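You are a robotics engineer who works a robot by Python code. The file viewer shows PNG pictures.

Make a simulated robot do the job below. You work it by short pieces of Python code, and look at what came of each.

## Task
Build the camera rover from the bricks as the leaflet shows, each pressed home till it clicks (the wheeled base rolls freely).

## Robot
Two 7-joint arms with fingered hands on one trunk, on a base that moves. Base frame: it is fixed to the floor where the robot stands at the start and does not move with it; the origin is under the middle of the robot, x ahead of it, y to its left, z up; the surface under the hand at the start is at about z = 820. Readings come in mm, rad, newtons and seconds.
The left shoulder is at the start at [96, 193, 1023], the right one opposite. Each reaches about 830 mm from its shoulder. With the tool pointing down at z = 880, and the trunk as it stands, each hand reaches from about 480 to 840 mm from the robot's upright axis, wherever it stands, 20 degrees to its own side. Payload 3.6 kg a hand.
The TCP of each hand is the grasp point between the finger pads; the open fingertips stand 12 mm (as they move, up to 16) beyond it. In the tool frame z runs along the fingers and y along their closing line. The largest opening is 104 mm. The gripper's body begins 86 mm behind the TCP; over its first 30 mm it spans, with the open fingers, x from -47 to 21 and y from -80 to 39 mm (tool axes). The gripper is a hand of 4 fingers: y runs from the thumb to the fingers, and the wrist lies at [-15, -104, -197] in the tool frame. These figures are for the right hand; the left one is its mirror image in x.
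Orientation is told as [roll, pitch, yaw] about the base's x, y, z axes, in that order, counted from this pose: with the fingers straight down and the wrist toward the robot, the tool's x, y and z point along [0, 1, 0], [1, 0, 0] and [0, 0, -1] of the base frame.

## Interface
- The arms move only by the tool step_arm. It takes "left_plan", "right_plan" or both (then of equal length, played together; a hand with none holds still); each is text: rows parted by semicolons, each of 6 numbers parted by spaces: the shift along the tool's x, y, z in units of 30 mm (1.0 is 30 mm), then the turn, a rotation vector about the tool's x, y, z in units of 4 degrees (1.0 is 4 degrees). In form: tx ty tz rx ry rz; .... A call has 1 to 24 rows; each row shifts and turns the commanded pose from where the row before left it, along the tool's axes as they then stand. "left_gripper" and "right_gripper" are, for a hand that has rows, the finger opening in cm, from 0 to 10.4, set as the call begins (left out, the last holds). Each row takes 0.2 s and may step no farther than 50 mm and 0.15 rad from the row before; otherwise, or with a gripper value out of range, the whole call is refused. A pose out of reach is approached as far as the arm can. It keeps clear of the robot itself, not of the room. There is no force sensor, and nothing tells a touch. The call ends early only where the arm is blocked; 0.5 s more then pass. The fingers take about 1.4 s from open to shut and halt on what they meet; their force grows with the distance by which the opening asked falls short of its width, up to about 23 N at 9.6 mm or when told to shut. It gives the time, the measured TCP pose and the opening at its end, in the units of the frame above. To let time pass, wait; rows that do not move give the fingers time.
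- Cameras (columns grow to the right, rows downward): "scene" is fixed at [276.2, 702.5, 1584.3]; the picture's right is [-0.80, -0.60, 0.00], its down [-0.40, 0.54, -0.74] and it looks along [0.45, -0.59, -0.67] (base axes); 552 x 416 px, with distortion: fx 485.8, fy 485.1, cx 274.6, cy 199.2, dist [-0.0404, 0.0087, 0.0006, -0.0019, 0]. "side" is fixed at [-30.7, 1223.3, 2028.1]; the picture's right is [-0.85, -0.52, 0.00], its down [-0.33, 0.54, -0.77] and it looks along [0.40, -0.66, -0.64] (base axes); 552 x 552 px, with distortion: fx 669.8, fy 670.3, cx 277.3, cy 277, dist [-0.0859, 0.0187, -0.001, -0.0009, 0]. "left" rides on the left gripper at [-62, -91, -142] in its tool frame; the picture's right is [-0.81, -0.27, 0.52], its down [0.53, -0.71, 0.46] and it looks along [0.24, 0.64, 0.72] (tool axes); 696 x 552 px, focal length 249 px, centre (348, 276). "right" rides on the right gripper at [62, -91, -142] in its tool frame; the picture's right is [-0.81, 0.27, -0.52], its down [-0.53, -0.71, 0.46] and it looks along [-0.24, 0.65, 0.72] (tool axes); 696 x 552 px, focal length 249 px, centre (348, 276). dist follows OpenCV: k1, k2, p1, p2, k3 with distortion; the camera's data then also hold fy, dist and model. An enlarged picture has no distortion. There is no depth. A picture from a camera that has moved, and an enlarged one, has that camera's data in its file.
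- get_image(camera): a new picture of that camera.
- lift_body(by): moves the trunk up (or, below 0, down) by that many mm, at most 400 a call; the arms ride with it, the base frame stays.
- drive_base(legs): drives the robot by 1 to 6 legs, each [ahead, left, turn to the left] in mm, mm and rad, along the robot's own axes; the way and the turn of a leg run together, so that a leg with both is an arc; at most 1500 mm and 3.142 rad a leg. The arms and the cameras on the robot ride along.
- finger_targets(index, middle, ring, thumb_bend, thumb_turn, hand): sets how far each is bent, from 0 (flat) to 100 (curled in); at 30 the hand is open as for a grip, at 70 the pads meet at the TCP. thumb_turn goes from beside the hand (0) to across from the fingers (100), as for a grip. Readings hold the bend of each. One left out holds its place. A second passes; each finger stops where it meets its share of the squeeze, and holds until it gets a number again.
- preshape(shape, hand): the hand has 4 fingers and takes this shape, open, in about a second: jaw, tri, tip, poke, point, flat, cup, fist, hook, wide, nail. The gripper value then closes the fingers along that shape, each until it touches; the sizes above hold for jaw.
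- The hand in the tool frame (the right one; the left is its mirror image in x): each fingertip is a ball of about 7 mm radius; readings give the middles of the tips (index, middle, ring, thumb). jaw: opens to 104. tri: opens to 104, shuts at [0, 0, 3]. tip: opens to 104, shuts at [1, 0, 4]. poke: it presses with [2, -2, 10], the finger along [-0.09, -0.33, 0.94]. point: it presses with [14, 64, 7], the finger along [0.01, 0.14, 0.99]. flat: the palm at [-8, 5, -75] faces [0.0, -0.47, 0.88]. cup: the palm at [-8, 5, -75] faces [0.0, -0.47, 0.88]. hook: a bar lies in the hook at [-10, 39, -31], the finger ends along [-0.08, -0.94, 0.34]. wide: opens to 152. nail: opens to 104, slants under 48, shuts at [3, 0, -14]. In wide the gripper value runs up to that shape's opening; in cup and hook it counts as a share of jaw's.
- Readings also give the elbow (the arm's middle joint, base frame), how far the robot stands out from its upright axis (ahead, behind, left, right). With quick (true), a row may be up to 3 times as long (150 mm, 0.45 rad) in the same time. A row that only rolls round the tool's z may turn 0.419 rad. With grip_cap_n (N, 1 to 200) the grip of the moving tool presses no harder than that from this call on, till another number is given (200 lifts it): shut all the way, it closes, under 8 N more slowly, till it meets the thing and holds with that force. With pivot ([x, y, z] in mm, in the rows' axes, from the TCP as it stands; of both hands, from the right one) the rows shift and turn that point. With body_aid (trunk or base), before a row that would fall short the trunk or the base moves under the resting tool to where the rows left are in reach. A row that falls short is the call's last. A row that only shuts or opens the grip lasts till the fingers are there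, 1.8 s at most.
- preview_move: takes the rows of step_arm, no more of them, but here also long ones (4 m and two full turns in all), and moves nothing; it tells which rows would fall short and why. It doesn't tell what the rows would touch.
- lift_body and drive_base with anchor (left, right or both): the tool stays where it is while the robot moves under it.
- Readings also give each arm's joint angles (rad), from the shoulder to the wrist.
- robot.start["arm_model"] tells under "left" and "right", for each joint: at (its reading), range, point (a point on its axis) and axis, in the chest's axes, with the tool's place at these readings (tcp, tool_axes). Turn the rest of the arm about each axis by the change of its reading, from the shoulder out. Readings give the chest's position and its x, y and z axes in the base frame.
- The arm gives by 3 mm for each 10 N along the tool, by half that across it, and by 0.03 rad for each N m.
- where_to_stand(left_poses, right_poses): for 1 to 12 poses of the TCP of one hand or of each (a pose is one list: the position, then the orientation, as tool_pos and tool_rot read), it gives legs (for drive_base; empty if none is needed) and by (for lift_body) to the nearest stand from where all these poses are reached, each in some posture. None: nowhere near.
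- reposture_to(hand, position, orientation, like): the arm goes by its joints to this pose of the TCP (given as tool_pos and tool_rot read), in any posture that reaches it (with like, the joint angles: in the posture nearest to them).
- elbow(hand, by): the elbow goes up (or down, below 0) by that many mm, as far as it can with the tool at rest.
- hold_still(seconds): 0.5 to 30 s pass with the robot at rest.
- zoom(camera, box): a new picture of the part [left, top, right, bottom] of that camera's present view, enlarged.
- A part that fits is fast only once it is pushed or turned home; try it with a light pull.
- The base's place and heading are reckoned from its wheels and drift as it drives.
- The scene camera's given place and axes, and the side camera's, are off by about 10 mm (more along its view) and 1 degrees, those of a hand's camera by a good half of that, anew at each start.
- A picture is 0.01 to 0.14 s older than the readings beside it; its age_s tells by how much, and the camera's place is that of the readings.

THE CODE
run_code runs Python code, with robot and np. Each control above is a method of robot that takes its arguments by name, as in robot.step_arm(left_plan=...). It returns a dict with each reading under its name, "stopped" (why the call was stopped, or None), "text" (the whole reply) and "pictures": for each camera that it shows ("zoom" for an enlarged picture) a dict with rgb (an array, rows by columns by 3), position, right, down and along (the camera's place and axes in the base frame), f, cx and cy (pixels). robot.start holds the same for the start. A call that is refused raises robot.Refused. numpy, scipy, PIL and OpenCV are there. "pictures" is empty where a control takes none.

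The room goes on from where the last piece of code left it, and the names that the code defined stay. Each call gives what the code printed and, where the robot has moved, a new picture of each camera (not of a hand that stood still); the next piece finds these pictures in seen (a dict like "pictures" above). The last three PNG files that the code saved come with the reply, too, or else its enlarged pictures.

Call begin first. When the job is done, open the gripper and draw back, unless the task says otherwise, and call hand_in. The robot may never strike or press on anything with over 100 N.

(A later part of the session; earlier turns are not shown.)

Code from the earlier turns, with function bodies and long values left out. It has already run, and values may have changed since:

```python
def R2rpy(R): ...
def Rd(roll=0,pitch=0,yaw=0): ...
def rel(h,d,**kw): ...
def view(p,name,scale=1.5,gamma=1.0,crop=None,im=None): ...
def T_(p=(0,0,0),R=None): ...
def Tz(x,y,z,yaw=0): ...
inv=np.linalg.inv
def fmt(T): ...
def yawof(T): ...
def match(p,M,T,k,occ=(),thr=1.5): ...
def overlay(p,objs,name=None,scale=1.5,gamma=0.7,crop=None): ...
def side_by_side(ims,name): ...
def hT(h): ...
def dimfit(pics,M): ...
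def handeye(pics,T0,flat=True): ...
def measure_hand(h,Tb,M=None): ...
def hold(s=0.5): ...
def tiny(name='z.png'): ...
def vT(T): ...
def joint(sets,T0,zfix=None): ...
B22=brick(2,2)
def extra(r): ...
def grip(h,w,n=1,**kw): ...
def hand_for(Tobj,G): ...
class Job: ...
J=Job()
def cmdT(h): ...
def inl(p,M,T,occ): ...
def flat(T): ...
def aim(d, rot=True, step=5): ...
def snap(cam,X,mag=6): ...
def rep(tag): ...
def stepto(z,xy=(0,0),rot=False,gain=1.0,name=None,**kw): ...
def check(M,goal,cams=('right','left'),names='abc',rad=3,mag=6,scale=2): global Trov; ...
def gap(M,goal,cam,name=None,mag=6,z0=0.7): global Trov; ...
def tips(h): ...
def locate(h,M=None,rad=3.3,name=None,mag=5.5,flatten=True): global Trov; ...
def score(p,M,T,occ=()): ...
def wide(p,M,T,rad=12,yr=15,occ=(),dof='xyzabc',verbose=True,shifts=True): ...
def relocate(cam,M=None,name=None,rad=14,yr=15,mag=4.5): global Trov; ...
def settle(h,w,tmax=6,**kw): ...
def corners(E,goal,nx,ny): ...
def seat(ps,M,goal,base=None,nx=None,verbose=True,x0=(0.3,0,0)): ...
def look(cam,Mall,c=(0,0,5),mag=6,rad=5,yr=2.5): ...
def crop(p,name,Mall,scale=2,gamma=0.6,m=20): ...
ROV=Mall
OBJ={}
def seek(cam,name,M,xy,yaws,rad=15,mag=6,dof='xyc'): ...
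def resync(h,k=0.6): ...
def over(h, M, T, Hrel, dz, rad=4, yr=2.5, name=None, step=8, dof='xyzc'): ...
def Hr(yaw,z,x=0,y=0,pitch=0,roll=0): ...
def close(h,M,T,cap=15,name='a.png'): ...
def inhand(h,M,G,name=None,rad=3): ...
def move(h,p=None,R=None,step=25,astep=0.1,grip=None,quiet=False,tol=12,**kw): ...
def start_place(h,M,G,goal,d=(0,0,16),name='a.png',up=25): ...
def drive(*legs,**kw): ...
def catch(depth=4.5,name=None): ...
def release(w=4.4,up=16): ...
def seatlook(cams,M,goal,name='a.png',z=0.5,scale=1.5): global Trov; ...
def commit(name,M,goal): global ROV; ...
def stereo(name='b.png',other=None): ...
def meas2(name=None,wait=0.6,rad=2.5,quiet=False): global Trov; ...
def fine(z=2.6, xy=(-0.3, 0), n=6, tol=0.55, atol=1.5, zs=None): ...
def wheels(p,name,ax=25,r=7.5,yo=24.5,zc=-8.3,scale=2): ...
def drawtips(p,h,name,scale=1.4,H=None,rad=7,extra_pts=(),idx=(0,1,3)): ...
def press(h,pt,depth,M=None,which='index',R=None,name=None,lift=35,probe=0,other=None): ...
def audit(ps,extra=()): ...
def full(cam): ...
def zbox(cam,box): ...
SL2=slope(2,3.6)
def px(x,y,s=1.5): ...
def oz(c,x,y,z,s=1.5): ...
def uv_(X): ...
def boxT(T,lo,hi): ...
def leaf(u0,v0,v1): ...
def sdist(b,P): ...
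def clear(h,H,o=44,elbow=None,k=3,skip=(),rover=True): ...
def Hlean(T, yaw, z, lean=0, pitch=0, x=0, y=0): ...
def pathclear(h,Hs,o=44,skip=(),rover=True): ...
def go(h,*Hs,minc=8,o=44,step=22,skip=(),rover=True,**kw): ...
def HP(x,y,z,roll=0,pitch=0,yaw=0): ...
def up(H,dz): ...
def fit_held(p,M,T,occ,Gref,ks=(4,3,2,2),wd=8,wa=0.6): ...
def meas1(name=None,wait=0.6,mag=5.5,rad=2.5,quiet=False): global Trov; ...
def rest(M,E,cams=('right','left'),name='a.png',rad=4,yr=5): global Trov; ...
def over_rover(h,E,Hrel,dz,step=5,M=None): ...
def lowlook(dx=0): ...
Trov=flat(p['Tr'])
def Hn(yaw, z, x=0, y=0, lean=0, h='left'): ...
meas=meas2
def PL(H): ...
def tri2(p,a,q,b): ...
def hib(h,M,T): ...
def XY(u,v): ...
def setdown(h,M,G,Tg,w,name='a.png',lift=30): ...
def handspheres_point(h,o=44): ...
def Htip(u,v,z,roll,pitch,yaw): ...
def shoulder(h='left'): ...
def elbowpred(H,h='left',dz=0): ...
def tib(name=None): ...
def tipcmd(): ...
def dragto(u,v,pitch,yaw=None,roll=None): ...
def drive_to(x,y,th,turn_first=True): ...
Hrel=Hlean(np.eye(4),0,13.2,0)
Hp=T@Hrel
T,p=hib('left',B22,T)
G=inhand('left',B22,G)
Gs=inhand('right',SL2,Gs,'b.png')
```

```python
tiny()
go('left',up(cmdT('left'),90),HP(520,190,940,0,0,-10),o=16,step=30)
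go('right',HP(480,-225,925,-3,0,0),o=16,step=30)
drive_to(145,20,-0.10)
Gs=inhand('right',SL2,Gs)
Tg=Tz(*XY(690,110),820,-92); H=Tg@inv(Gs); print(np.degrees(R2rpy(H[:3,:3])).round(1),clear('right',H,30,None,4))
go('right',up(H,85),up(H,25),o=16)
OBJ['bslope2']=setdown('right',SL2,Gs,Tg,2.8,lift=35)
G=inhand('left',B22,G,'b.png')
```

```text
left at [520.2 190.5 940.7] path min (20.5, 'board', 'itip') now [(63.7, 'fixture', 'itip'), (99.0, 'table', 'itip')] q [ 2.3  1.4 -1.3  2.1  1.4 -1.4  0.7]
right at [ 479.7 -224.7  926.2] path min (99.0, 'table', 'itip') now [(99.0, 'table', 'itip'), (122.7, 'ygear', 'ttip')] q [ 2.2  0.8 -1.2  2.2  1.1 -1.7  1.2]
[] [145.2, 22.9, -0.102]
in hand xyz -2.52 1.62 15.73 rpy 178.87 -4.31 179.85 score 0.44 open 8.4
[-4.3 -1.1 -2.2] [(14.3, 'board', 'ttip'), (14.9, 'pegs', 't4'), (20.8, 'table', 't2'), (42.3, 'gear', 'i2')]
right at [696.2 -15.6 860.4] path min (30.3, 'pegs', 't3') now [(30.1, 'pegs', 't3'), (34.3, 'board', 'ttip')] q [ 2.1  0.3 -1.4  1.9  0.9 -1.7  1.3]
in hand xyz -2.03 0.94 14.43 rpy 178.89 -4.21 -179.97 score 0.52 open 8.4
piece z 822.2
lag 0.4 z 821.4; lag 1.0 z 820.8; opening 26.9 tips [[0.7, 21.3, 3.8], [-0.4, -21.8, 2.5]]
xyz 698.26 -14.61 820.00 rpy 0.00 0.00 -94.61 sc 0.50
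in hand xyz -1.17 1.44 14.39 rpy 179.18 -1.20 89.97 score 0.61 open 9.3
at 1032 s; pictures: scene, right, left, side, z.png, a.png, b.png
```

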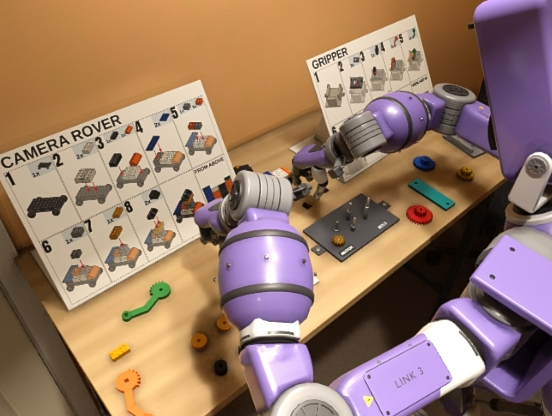

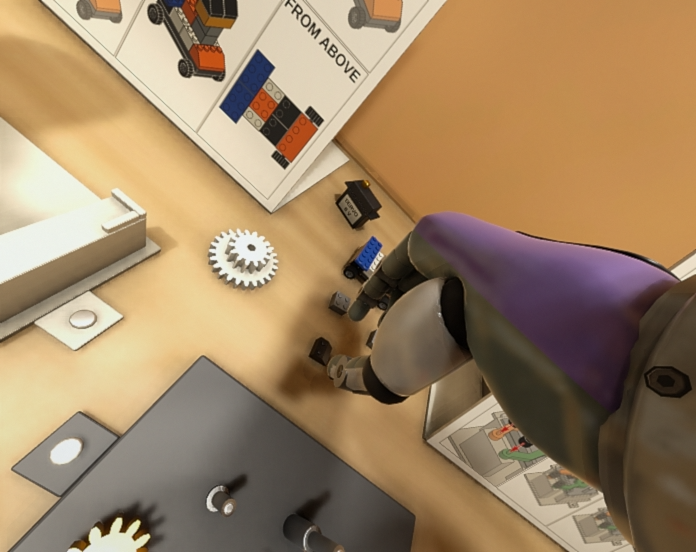

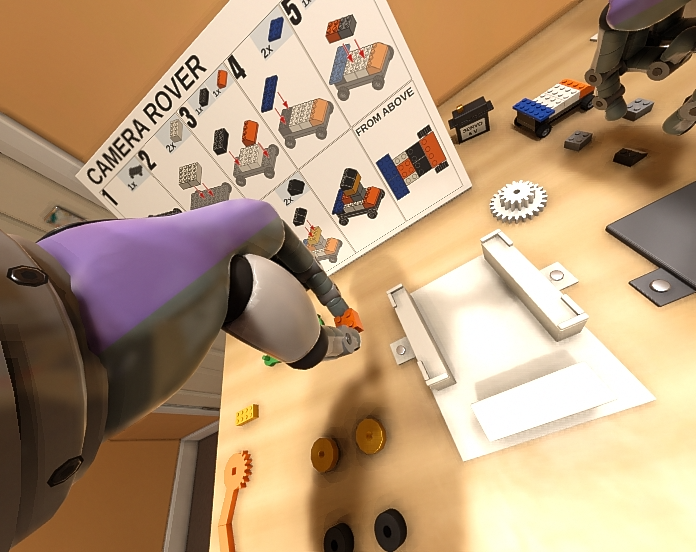

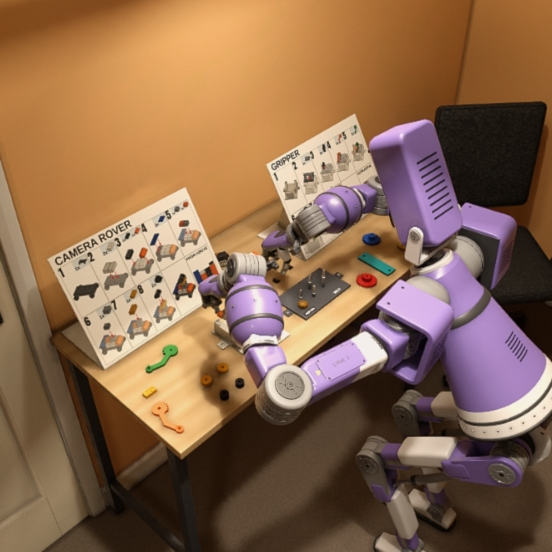

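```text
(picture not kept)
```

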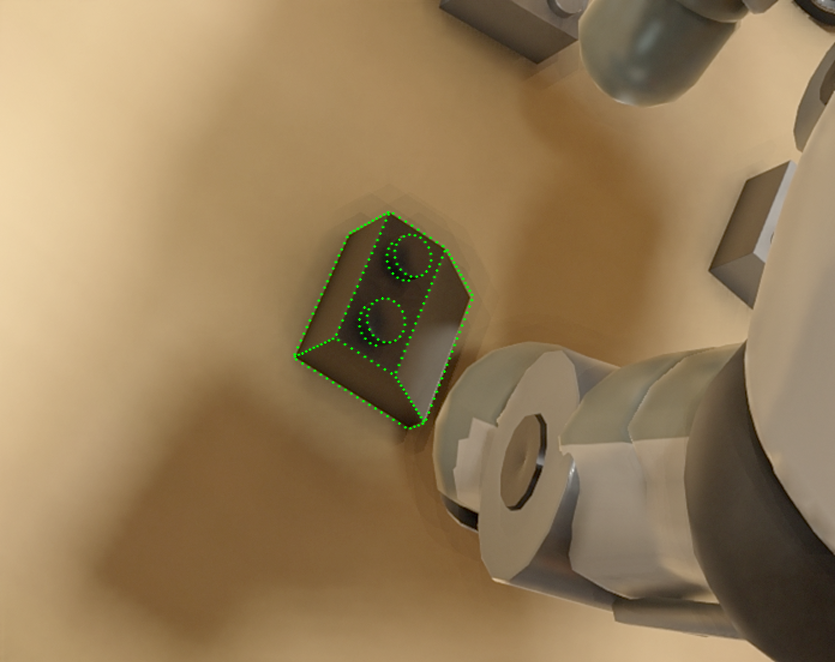

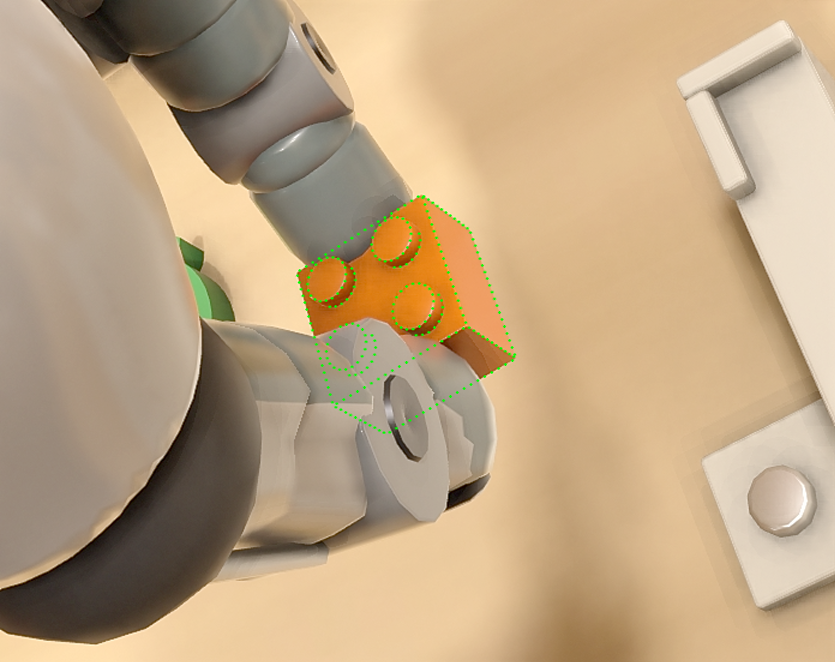

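```python
r=robot.zoom(camera='left',box=[260,0,480,175]); view(r['pictures']['zoom'],'b.png',1.3,1.0)
r=robot.zoom(camera='left',box=[310,100,470,230]); view(r['pictures']['zoom'],'c.png',1.3,1.0)
tiny()
go('right',up(cmdT('right'),50),HP(640,-100,940,0,-12,12),HP(612,-145,954,0,-20,20),o=30)
relocate('right',rad=10,yr=5)
goal=Tz(-8,0,9.6,90); H=Trov@T_((0,0,10))@goal@inv(G)
go('left',HP(700,130,945,0,0,-10),up(H,50),up(H,20),o=16)
start_place('left',B22,G,goal,d=(1,0,9),name='a.png',up=14)
```

```text
right at [ 610.4 -144.   953.9] path min (32.8, 'pegs', 't2') now [(92.5, 'gleaf', 'itip'), (99.0, 'table', 'itip')] q [ 2.   1.1 -1.1  2.5  1.  -1.2  0.9]
wide: xyz 801.68 -44.06 834.28 rpy 0.21 -0.07 -102.56 score 0.80
left at [802.9 -35.4 887.3] path min (28.8, 'rover', 'ttip') now [(27.9, 'rover', 'ttip'), (36.9, 'servo', 'itip')] q [ 2.3  0.4 -1.5  1.5  1.  -1.3  1. ]
hand goal [801.7 -35.9 867.3] [  0.8  -1.2 -12.6]
wide: xyz 800.21 -44.96 835.36 rpy 0.06 0.03 -102.81 score 0.62
in hand xyz -1.19 1.41 14.33 rpy 179.14 -1.35 90.07 score 0.60 open 9.3
err [ 3.55 -0.8  10.06] ang [-0.4 -0.1  0.4] | cmdz 868.3 inhand [-1.6  0.6 13.1] rover [801.  -43.9 836.4] -102.8 sc 0.60 0.63 0.48 0.72
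at 1044 s; pictures: scene, right, left, side, c.png, z.png, a.png
```

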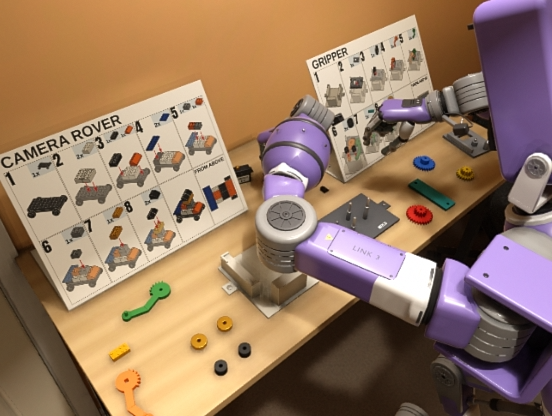

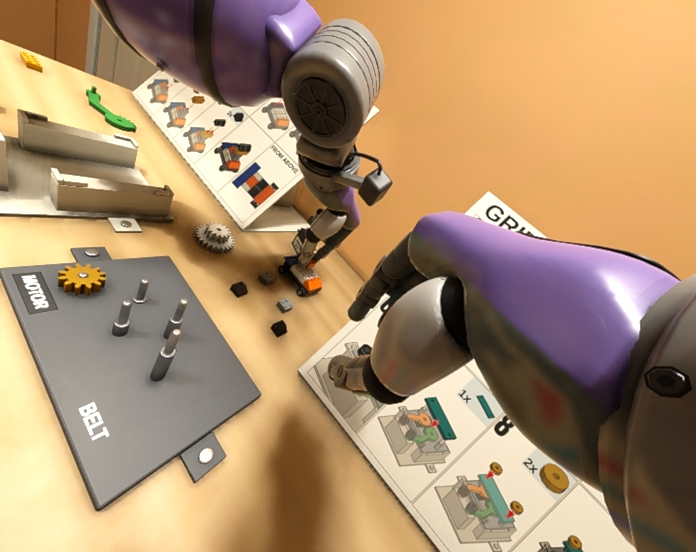

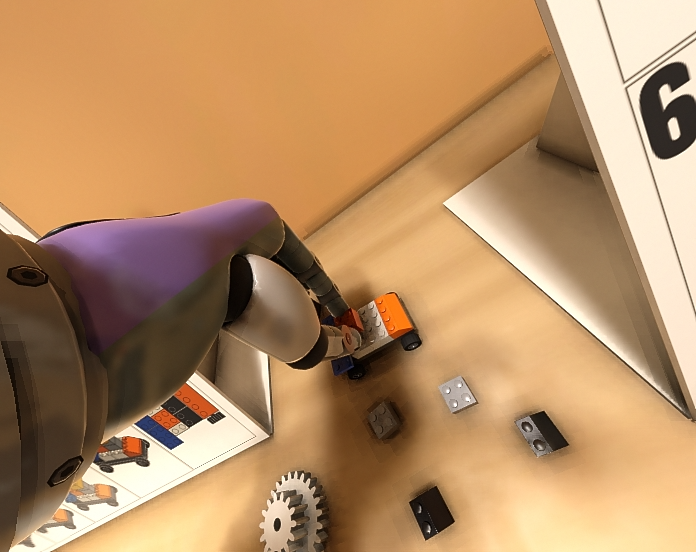

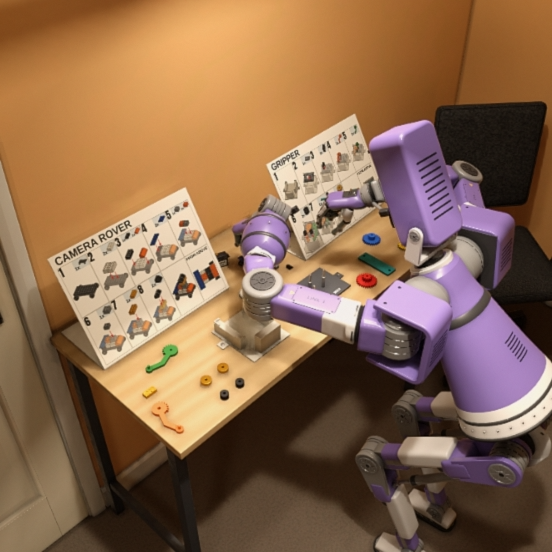

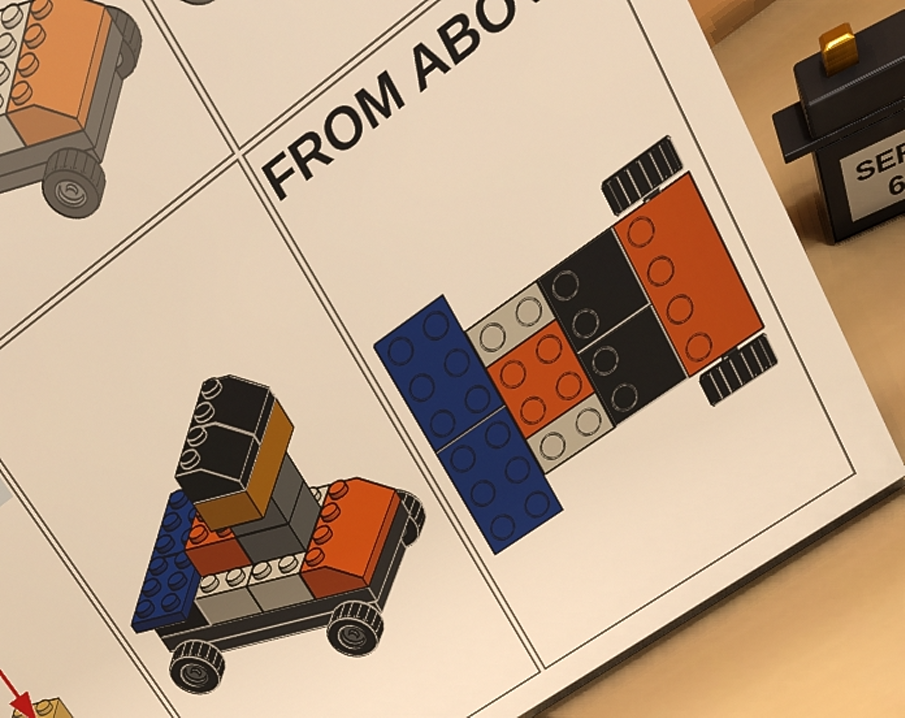

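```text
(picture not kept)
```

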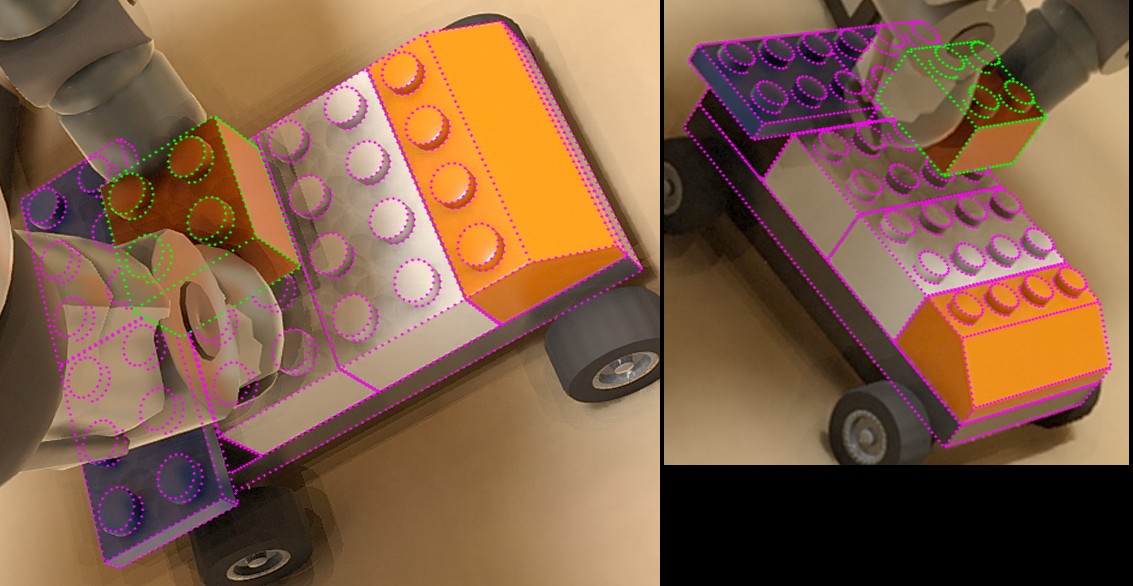

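```python
tiny()
stepto(6.8,(1.0,0),gain=0.9)
stepto(4.5,(0.7,0),gain=0.6,rot=np.abs(J.a).max()>1.5)
stepto(2.7,(0.35,0),gain=0.6,name='a.png')
```

```text
err [ 0.68 -0.41  6.77] ang [-0.6 -0.3  0.4] | cmdz 865.0 inhand [-1.7  0.5 13. ] rover [801.4 -45.1 836.9] -102.7 sc 0.62 0.63 0.46 0.72
err [ 0.8  -0.43  4.36] ang [-0.6 -0.2  0.4] | cmdz 862.7 inhand [-1.7  0.4 13. ] rover [799.9 -45.4 835.9] -102.8 sc 0.62 0.63 0.51 0.71
err [0.03 0.2  3.36] ang [-0.5 -0.2  0.4] | cmdz 861.1 inhand [-1.7  0.4 13. ] rover [800.3 -44.2 836.2] -102.8 sc 0.60 0.63 0.48 0.70
at 1048 s; pictures: scene, left, side, z.png, a.png
```

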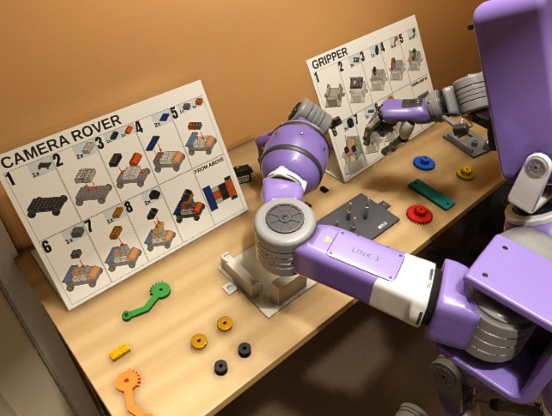

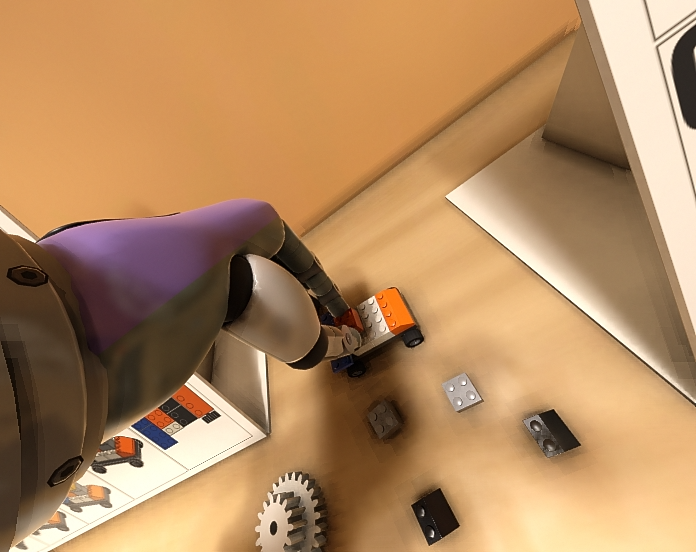

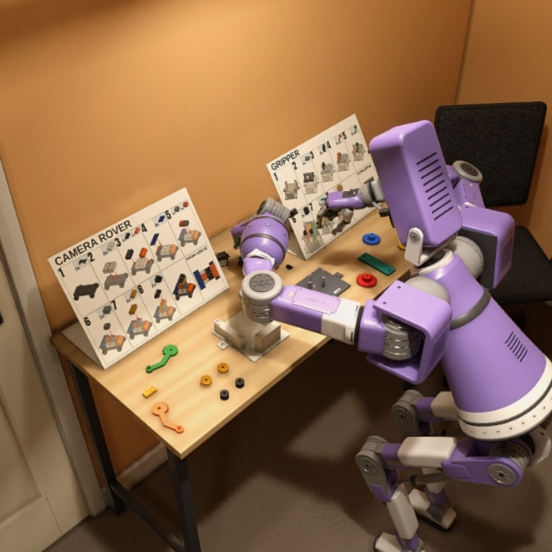

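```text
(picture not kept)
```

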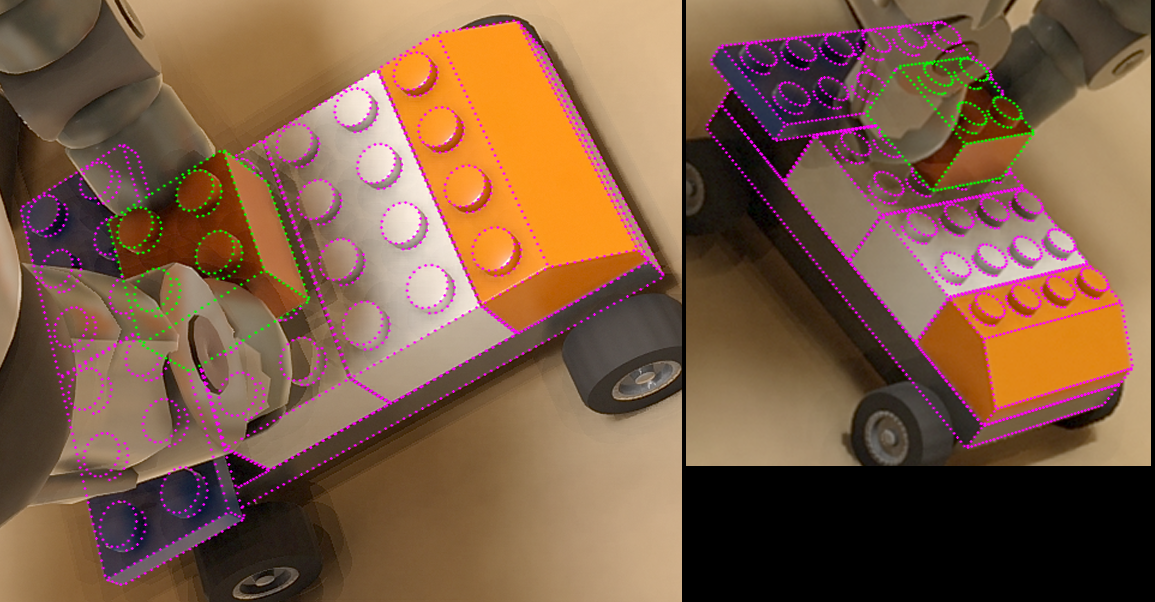

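```python
tiny()
stepto(2.0,(0.25,0),gain=0.6)
assert np.hypot(*J.e[:2])<0.75
stepto(0.6,(0.1,0),gain=0.5)
rel('left',[0,0,-1.5],quiet=True); meas('a.png')
```

```text
err [-0.13  0.07  1.36] ang [-0.3 -0.1  0.2] | cmdz 859.7 inhand [-1.6  0.5 13.1] rover [800.3 -45.7 834.8] -102.7 sc 0.61 0.62 0.45 0.68
err [-0.13  0.07  1.35] ang [-0.3 -0.2  0.2] | cmdz 859.0 inhand [-1.6  0.6 13.1] rover [800.3 -45.7 834.8] -102.7 sc 0.61 0.61 0.46 0.67
err [-0.12  0.03  1.24] ang [-0.3 -0.2  0.3] | cmdz 857.5 inhand [-1.7  0.4 12.7] rover [801.  -44.2 835. ] -102.8 sc 0.60 0.62 0.45 0.69
at 1051 s; pictures: scene, side, z.png, a.png
```

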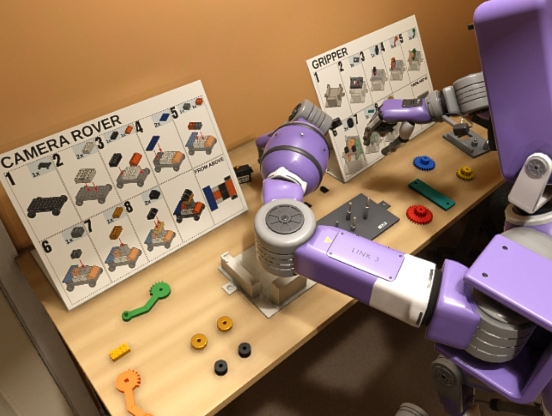

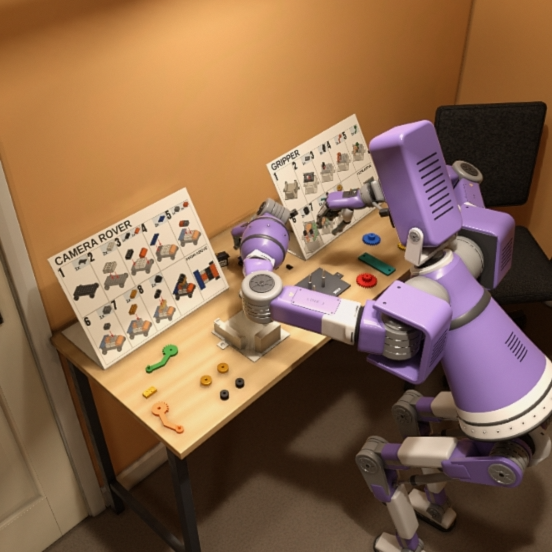

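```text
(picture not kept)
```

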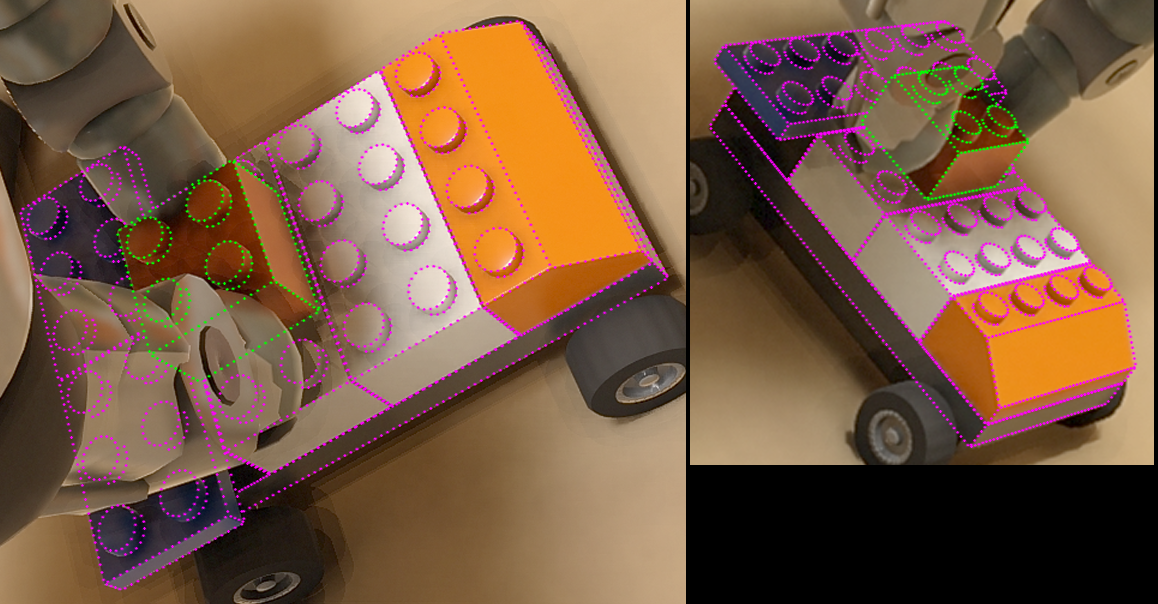

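```python
tiny()
rel('left',[0,0,2.0],quiet=True)
release(3.0,up=18)
settle('left',4.4,grip_cap_n=200)
E=rest(B22,J.rel,cams=('left','right'),name=None,rad=2.5,yr=2.5)
assert np.hypot(*(E[:2,3]-goal[:2,3]))<0.6
Mall=ROV+B22.moved(E)
press('left',(-8,0,9.6+11.3+0.9),14,M=Mall,which='index',R=Rd(0,0,yawof(Trov)+90),name='b.png',other='right')
E=seatlook(('left','right'),B22,goal,name='a.png',z=0.2); print(fmt(Trov))
```

```text
opening 30.2 tips [[-0.2, 22.6, 3.6], [0.7, -22.9, 2.5]]
opening 43.2 tips [[0.6, 29.1, 4.1], [-0.3, -30.1, 2.2]]
rests at xyz -8.12 0.05 10.92 rpy -0.01 0.37 90.23 [np.float64(0.84), np.float64(0.76)]
tip was over point by [-0.5 -0.5  1.8] lag 12.6 tip [ 0.1 28.   3.8]
seat z 0.48 tilt -2.7 -0.2 (-0,-8):0.88 (-16,-8):0.83 (-0,8):0.13 (-16,8):0.08 sc [np.float64(0.75), np.float64(0.75)]
xyz 801.06 -46.96 836.31 rpy 0.00 0.00 -103.78
at 1069 s; pictures: scene, left, side, z.png, b.png, a.png
```

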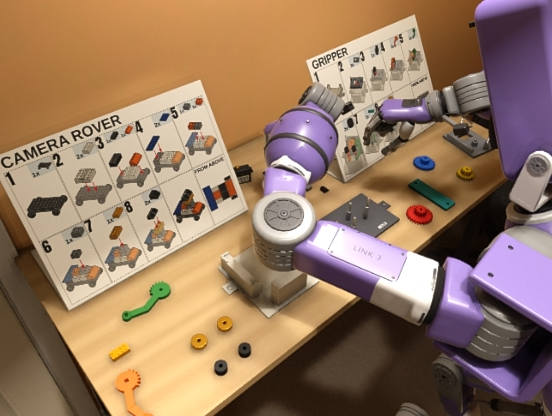

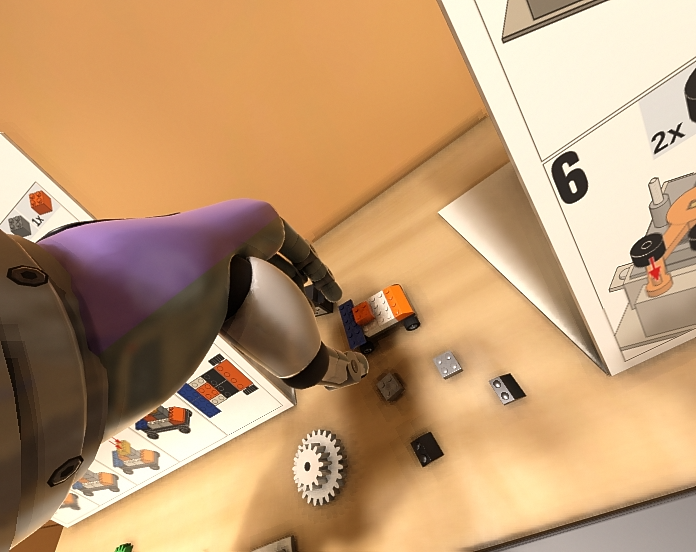

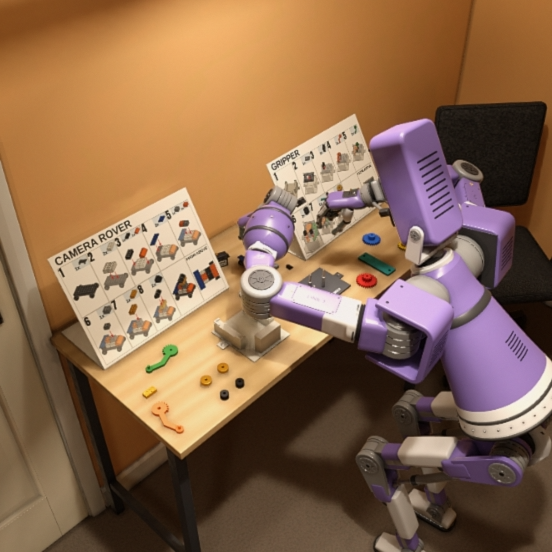

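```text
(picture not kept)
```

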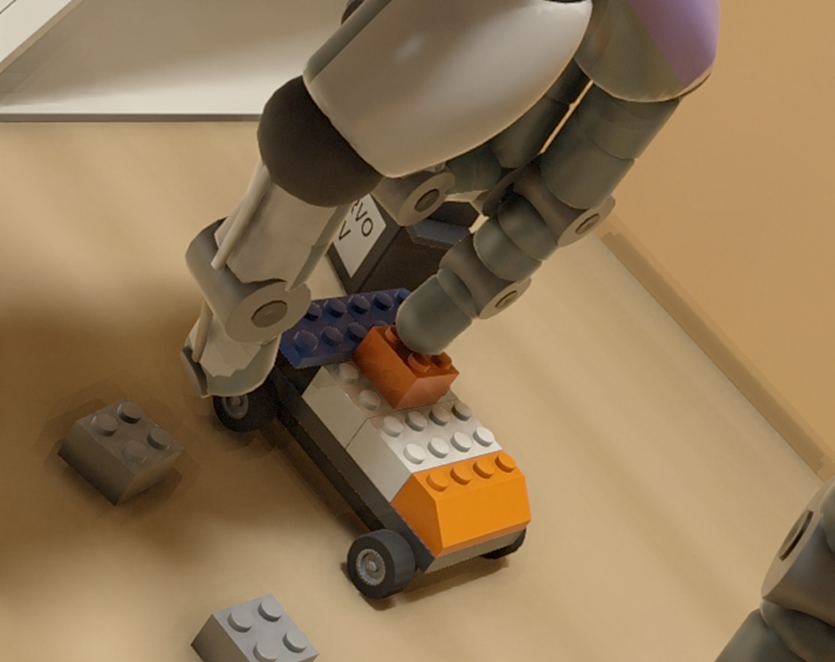

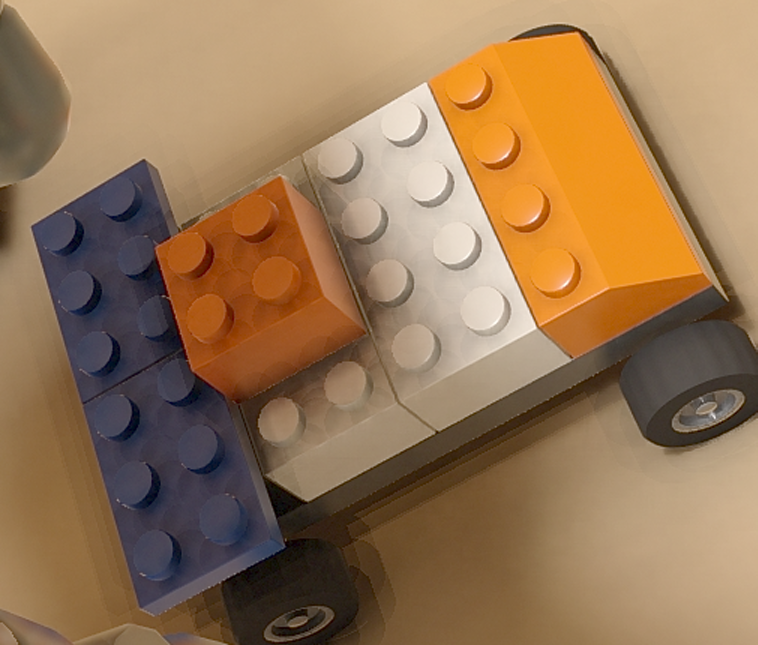

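```python
tiny()
Mall=ROV+B22.moved(E)
press('left',(-8,-3.5,9.6+11.3+0.7),14,M=Mall,which='index',R=Rd(0,0,yawof(Trov)+90),name='b.png',other='right')
E=seatlook(('left','right'),B22,goal,name='a.png',z=0.2); print(fmt(Trov))
```

```text
tip was over point by [-0.6  0.8  2.1] lag 11.5 tip [-0.7 27.4  3.5]
seat z 0.07 tilt 0.2 -0.1 (-0,-8):0.06 (-16,-8):0.03 (-0,8):0.11 (-16,8):0.09 sc [np.float64(0.76), np.float64(0.77)]
xyz 802.44 -45.34 835.10 rpy 0.00 0.00 -103.81
at 1079 s; pictures: scene, side, z.png, b.png, a.png
```

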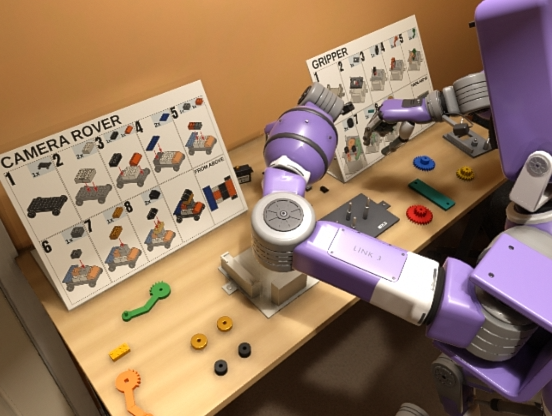

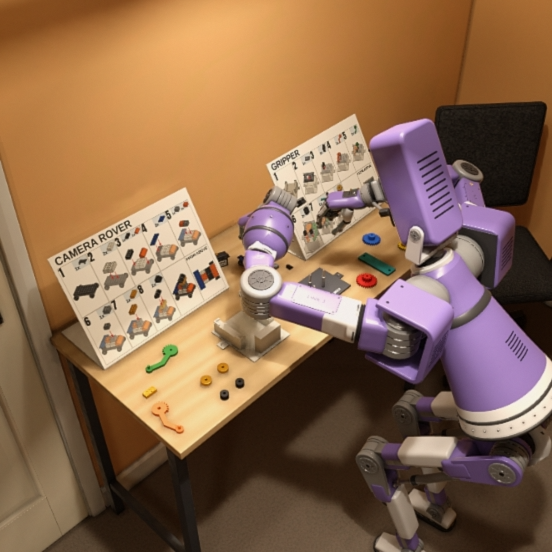

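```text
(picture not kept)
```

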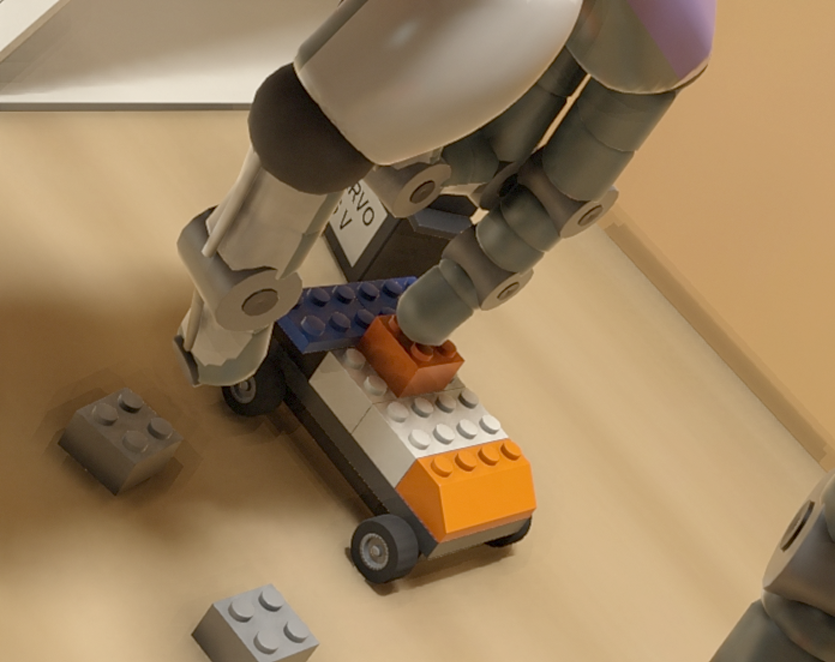

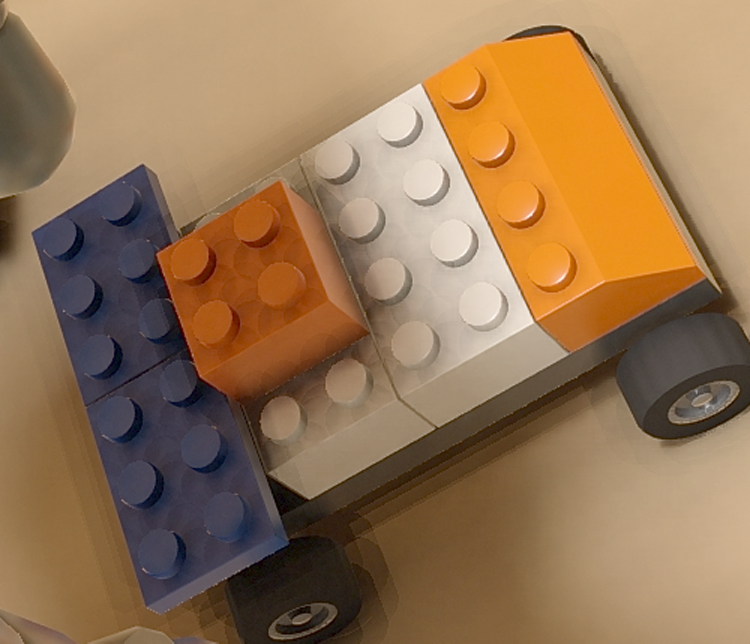

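```python
tiny()
commit('orange',B22,goal)
def rpark(): go('right',HP(590,-200,985,0,-10,8),HP(590,-270,1000,0,0,0),o=30,step=30)
def robs(): go('right',HP(590,-200,985,0,-10,8),HP(612,-145,954,0,-20,20),o=30,step=30)
rpark()
settle('left',3.0)
T=OBJ['grey1']; Hrel=Hlean(np.eye(4),0,13.0,0,y=-1.5); Hp=T@Hrel
go('left',up(cmdT('left'),10),up(Hp,70),up(Hp,30),o=30)
T=over('left',B22,T,Hrel,12,rad=8,yr=5)
T=over('left',B22,T,Hrel,4,rad=3,step=4)
T=over('left',B22,T,Hrel,0.4,rad=3,step=4)
T,p=hib('left',B22,T); overlay(p,[(B22,T)],'a.png',1.2,0.6)
```

```text
right at [ 591.3 -271.8  999.2] path min (93.2, 'gleaf', 'itip') now [(94.9, 'gstrut', 'm4'), (99.0, 'table', 'itip')] q [ 2.2  1.2 -1.   2.2  1.5 -1.6  0.8]
opening 32.9 tips [[-1.6, 21.5, 3.3], [0.1, -22.8, 2.9]]
left at [728.2 -63.6 864.4] path min (14.2, 'rover', 'itip') now [(15.0, 'rover', 'itip'), (50.4, 'table', 't2')] q [ 2.2  0.3 -1.5  1.7  1.  -1.5  1.3]
brick xyz 732.85 -65.26 818.26 rpy 0.00 0.00 -11.60 score 0.78 hand in brick [-4.4  1.8 45.2]
brick xyz 732.42 -65.50 820.39 rpy 0.00 0.00 -11.37 score 0.72 hand in brick [-0.7 -0.6 24.1]
brick xyz 733.26 -65.95 819.17 rpy 0.00 0.00 -11.39 score 0.73 hand in brick [ 1.  -2.1 16.7]
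hand in brick [ 0.29 -1.3  13.62] brick xyz 732.79 -65.42 819.12 rpy 0.00 0.00 -11.43 sc 0.78 cmd [731.8 -68.1 833.1] pose [734.1 -66.9 832.1]
at 1090 s; pictures: scene, right, left, side, z.png, a.png
```

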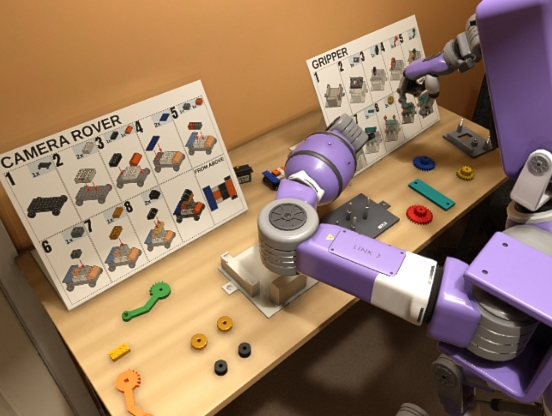

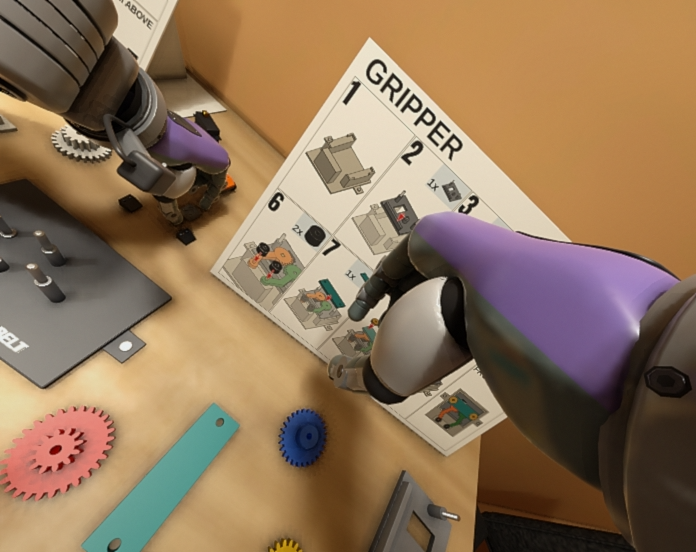

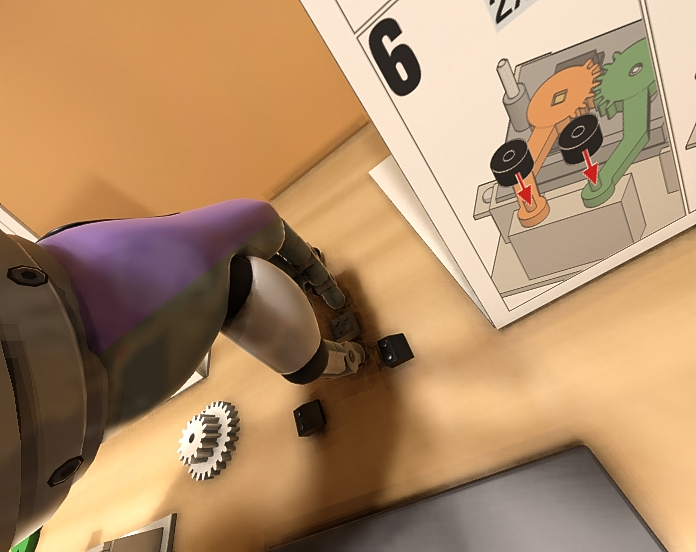

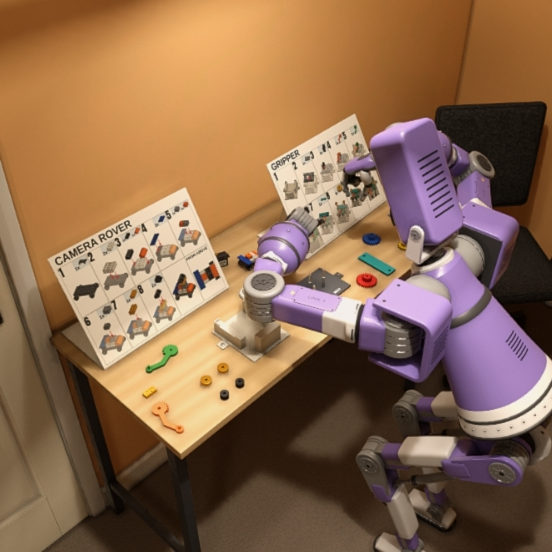

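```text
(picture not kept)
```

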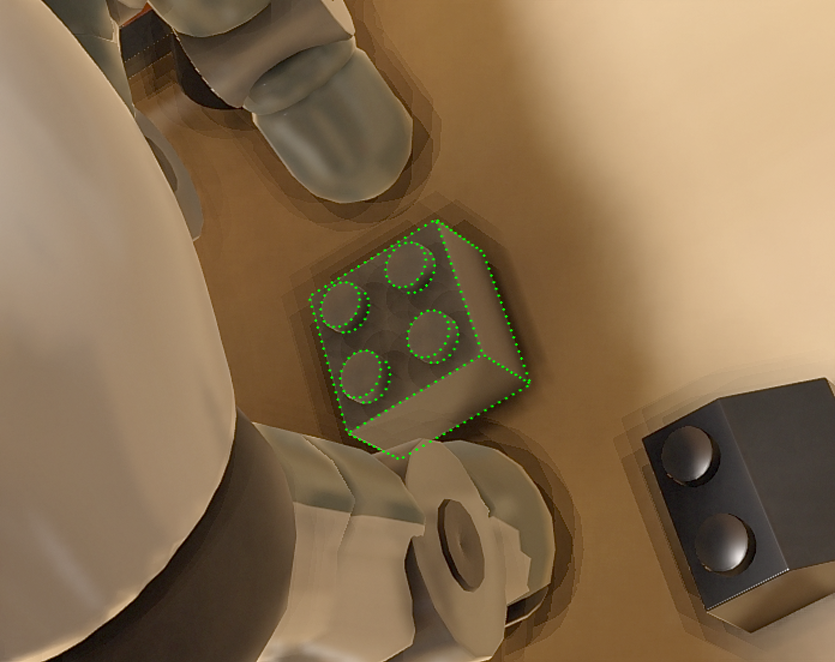

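```python
tiny()
G=close('left',B22,T,cap=10,name='b.png')
rel('left',[0,0,10],step=5,quiet=True); G=inhand('left',B22,G)
assert abs(G[2,3]-13.5)<2
goal=Tz(8,0,9.6,90); H=Trov@T_((2,0,15))@goal@inv(G)
go('left',up(cmdT('left'),55),up(H,22),o=16)
robs()
start_place('left',B22,G,goal,d=(2,0,15),name='a.png',up=12)
```

```text
opening 14.1 tips [[-0.3, 12.9, 3.0], [-0.6, -13.4, 2.9]]
in hand xyz 1.39 1.48 13.64 rpy -179.79 0.95 90.66 score 0.51
in hand xyz 1.49 1.68 14.04 rpy 179.87 0.69 90.79 score 0.54 open 14.1
left at [798.2 -55.6 894.5] path min (9.6, 'rover', 'i2') now [(28.0, 'rover', 'itip'), (55.2, 'servo', 'itip')] q [ 2.2  0.3 -1.4  1.4  1.1 -1.4  1. ]
right at [ 612.6 -142.6  954.1] path min (91.0, 'gleaf', 'itip') now [(90.9, 'gleaf', 'itip'), (98.3, 'pegs', 'ttip')] q [ 2.   1.1 -1.1  2.5  1.  -1.2  0.9]
hand goal [798.2 -56.2 873.8] [  0.1   0.7 -13. ]
wide: xyz 801.94 -46.58 835.82 rpy -0.07 -0.20 -103.94 score 0.54
in hand xyz 1.45 1.68 14.01 rpy 179.95 0.79 90.78 score 0.57 open 14.1
err [ 4.11 -1.11 16.85] ang [-0.2 -0.1 -0. ] | cmdz 874.4 inhand [ 1.1  1.  13.1] rover [802.9 -45.6 835.2] -103.8 sc 0.59 0.47 0.48 0.72
at 1102 s; pictures: scene, right, left, side, z.png, b.png, a.png
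```

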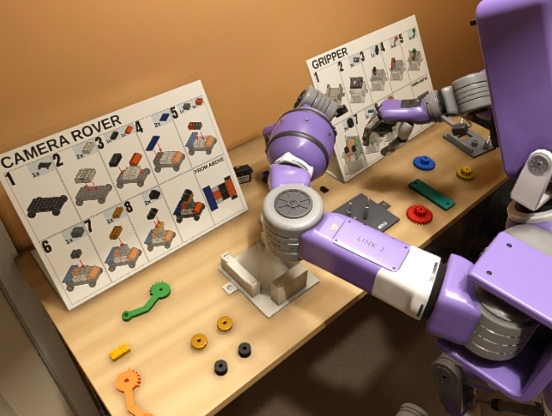

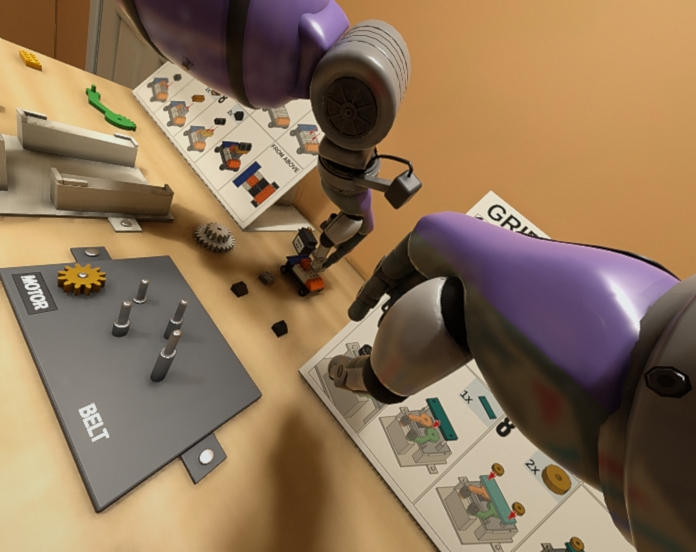

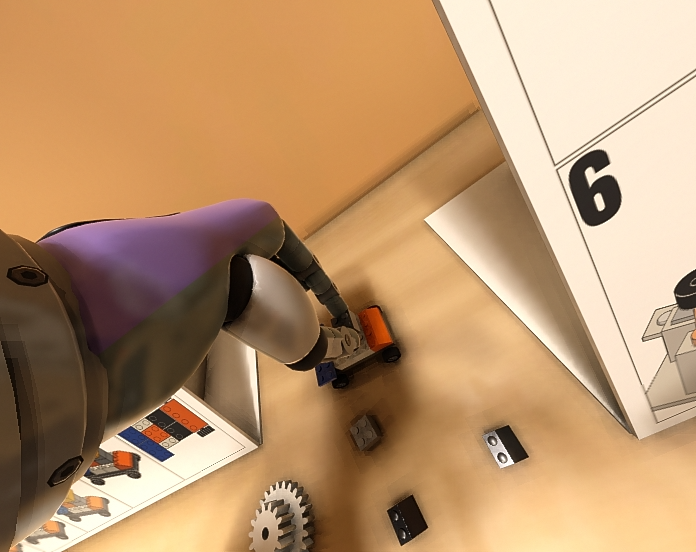

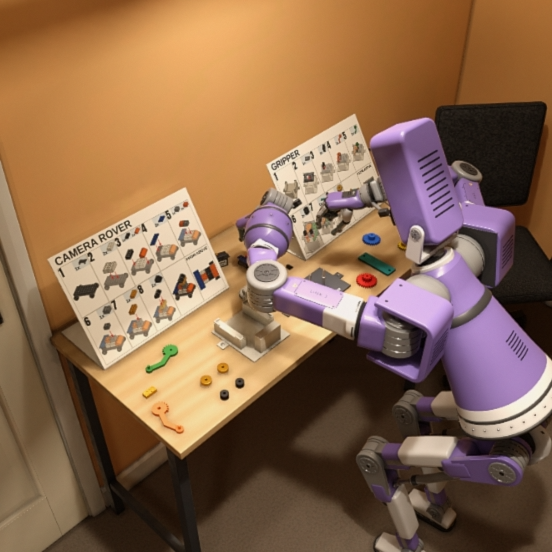

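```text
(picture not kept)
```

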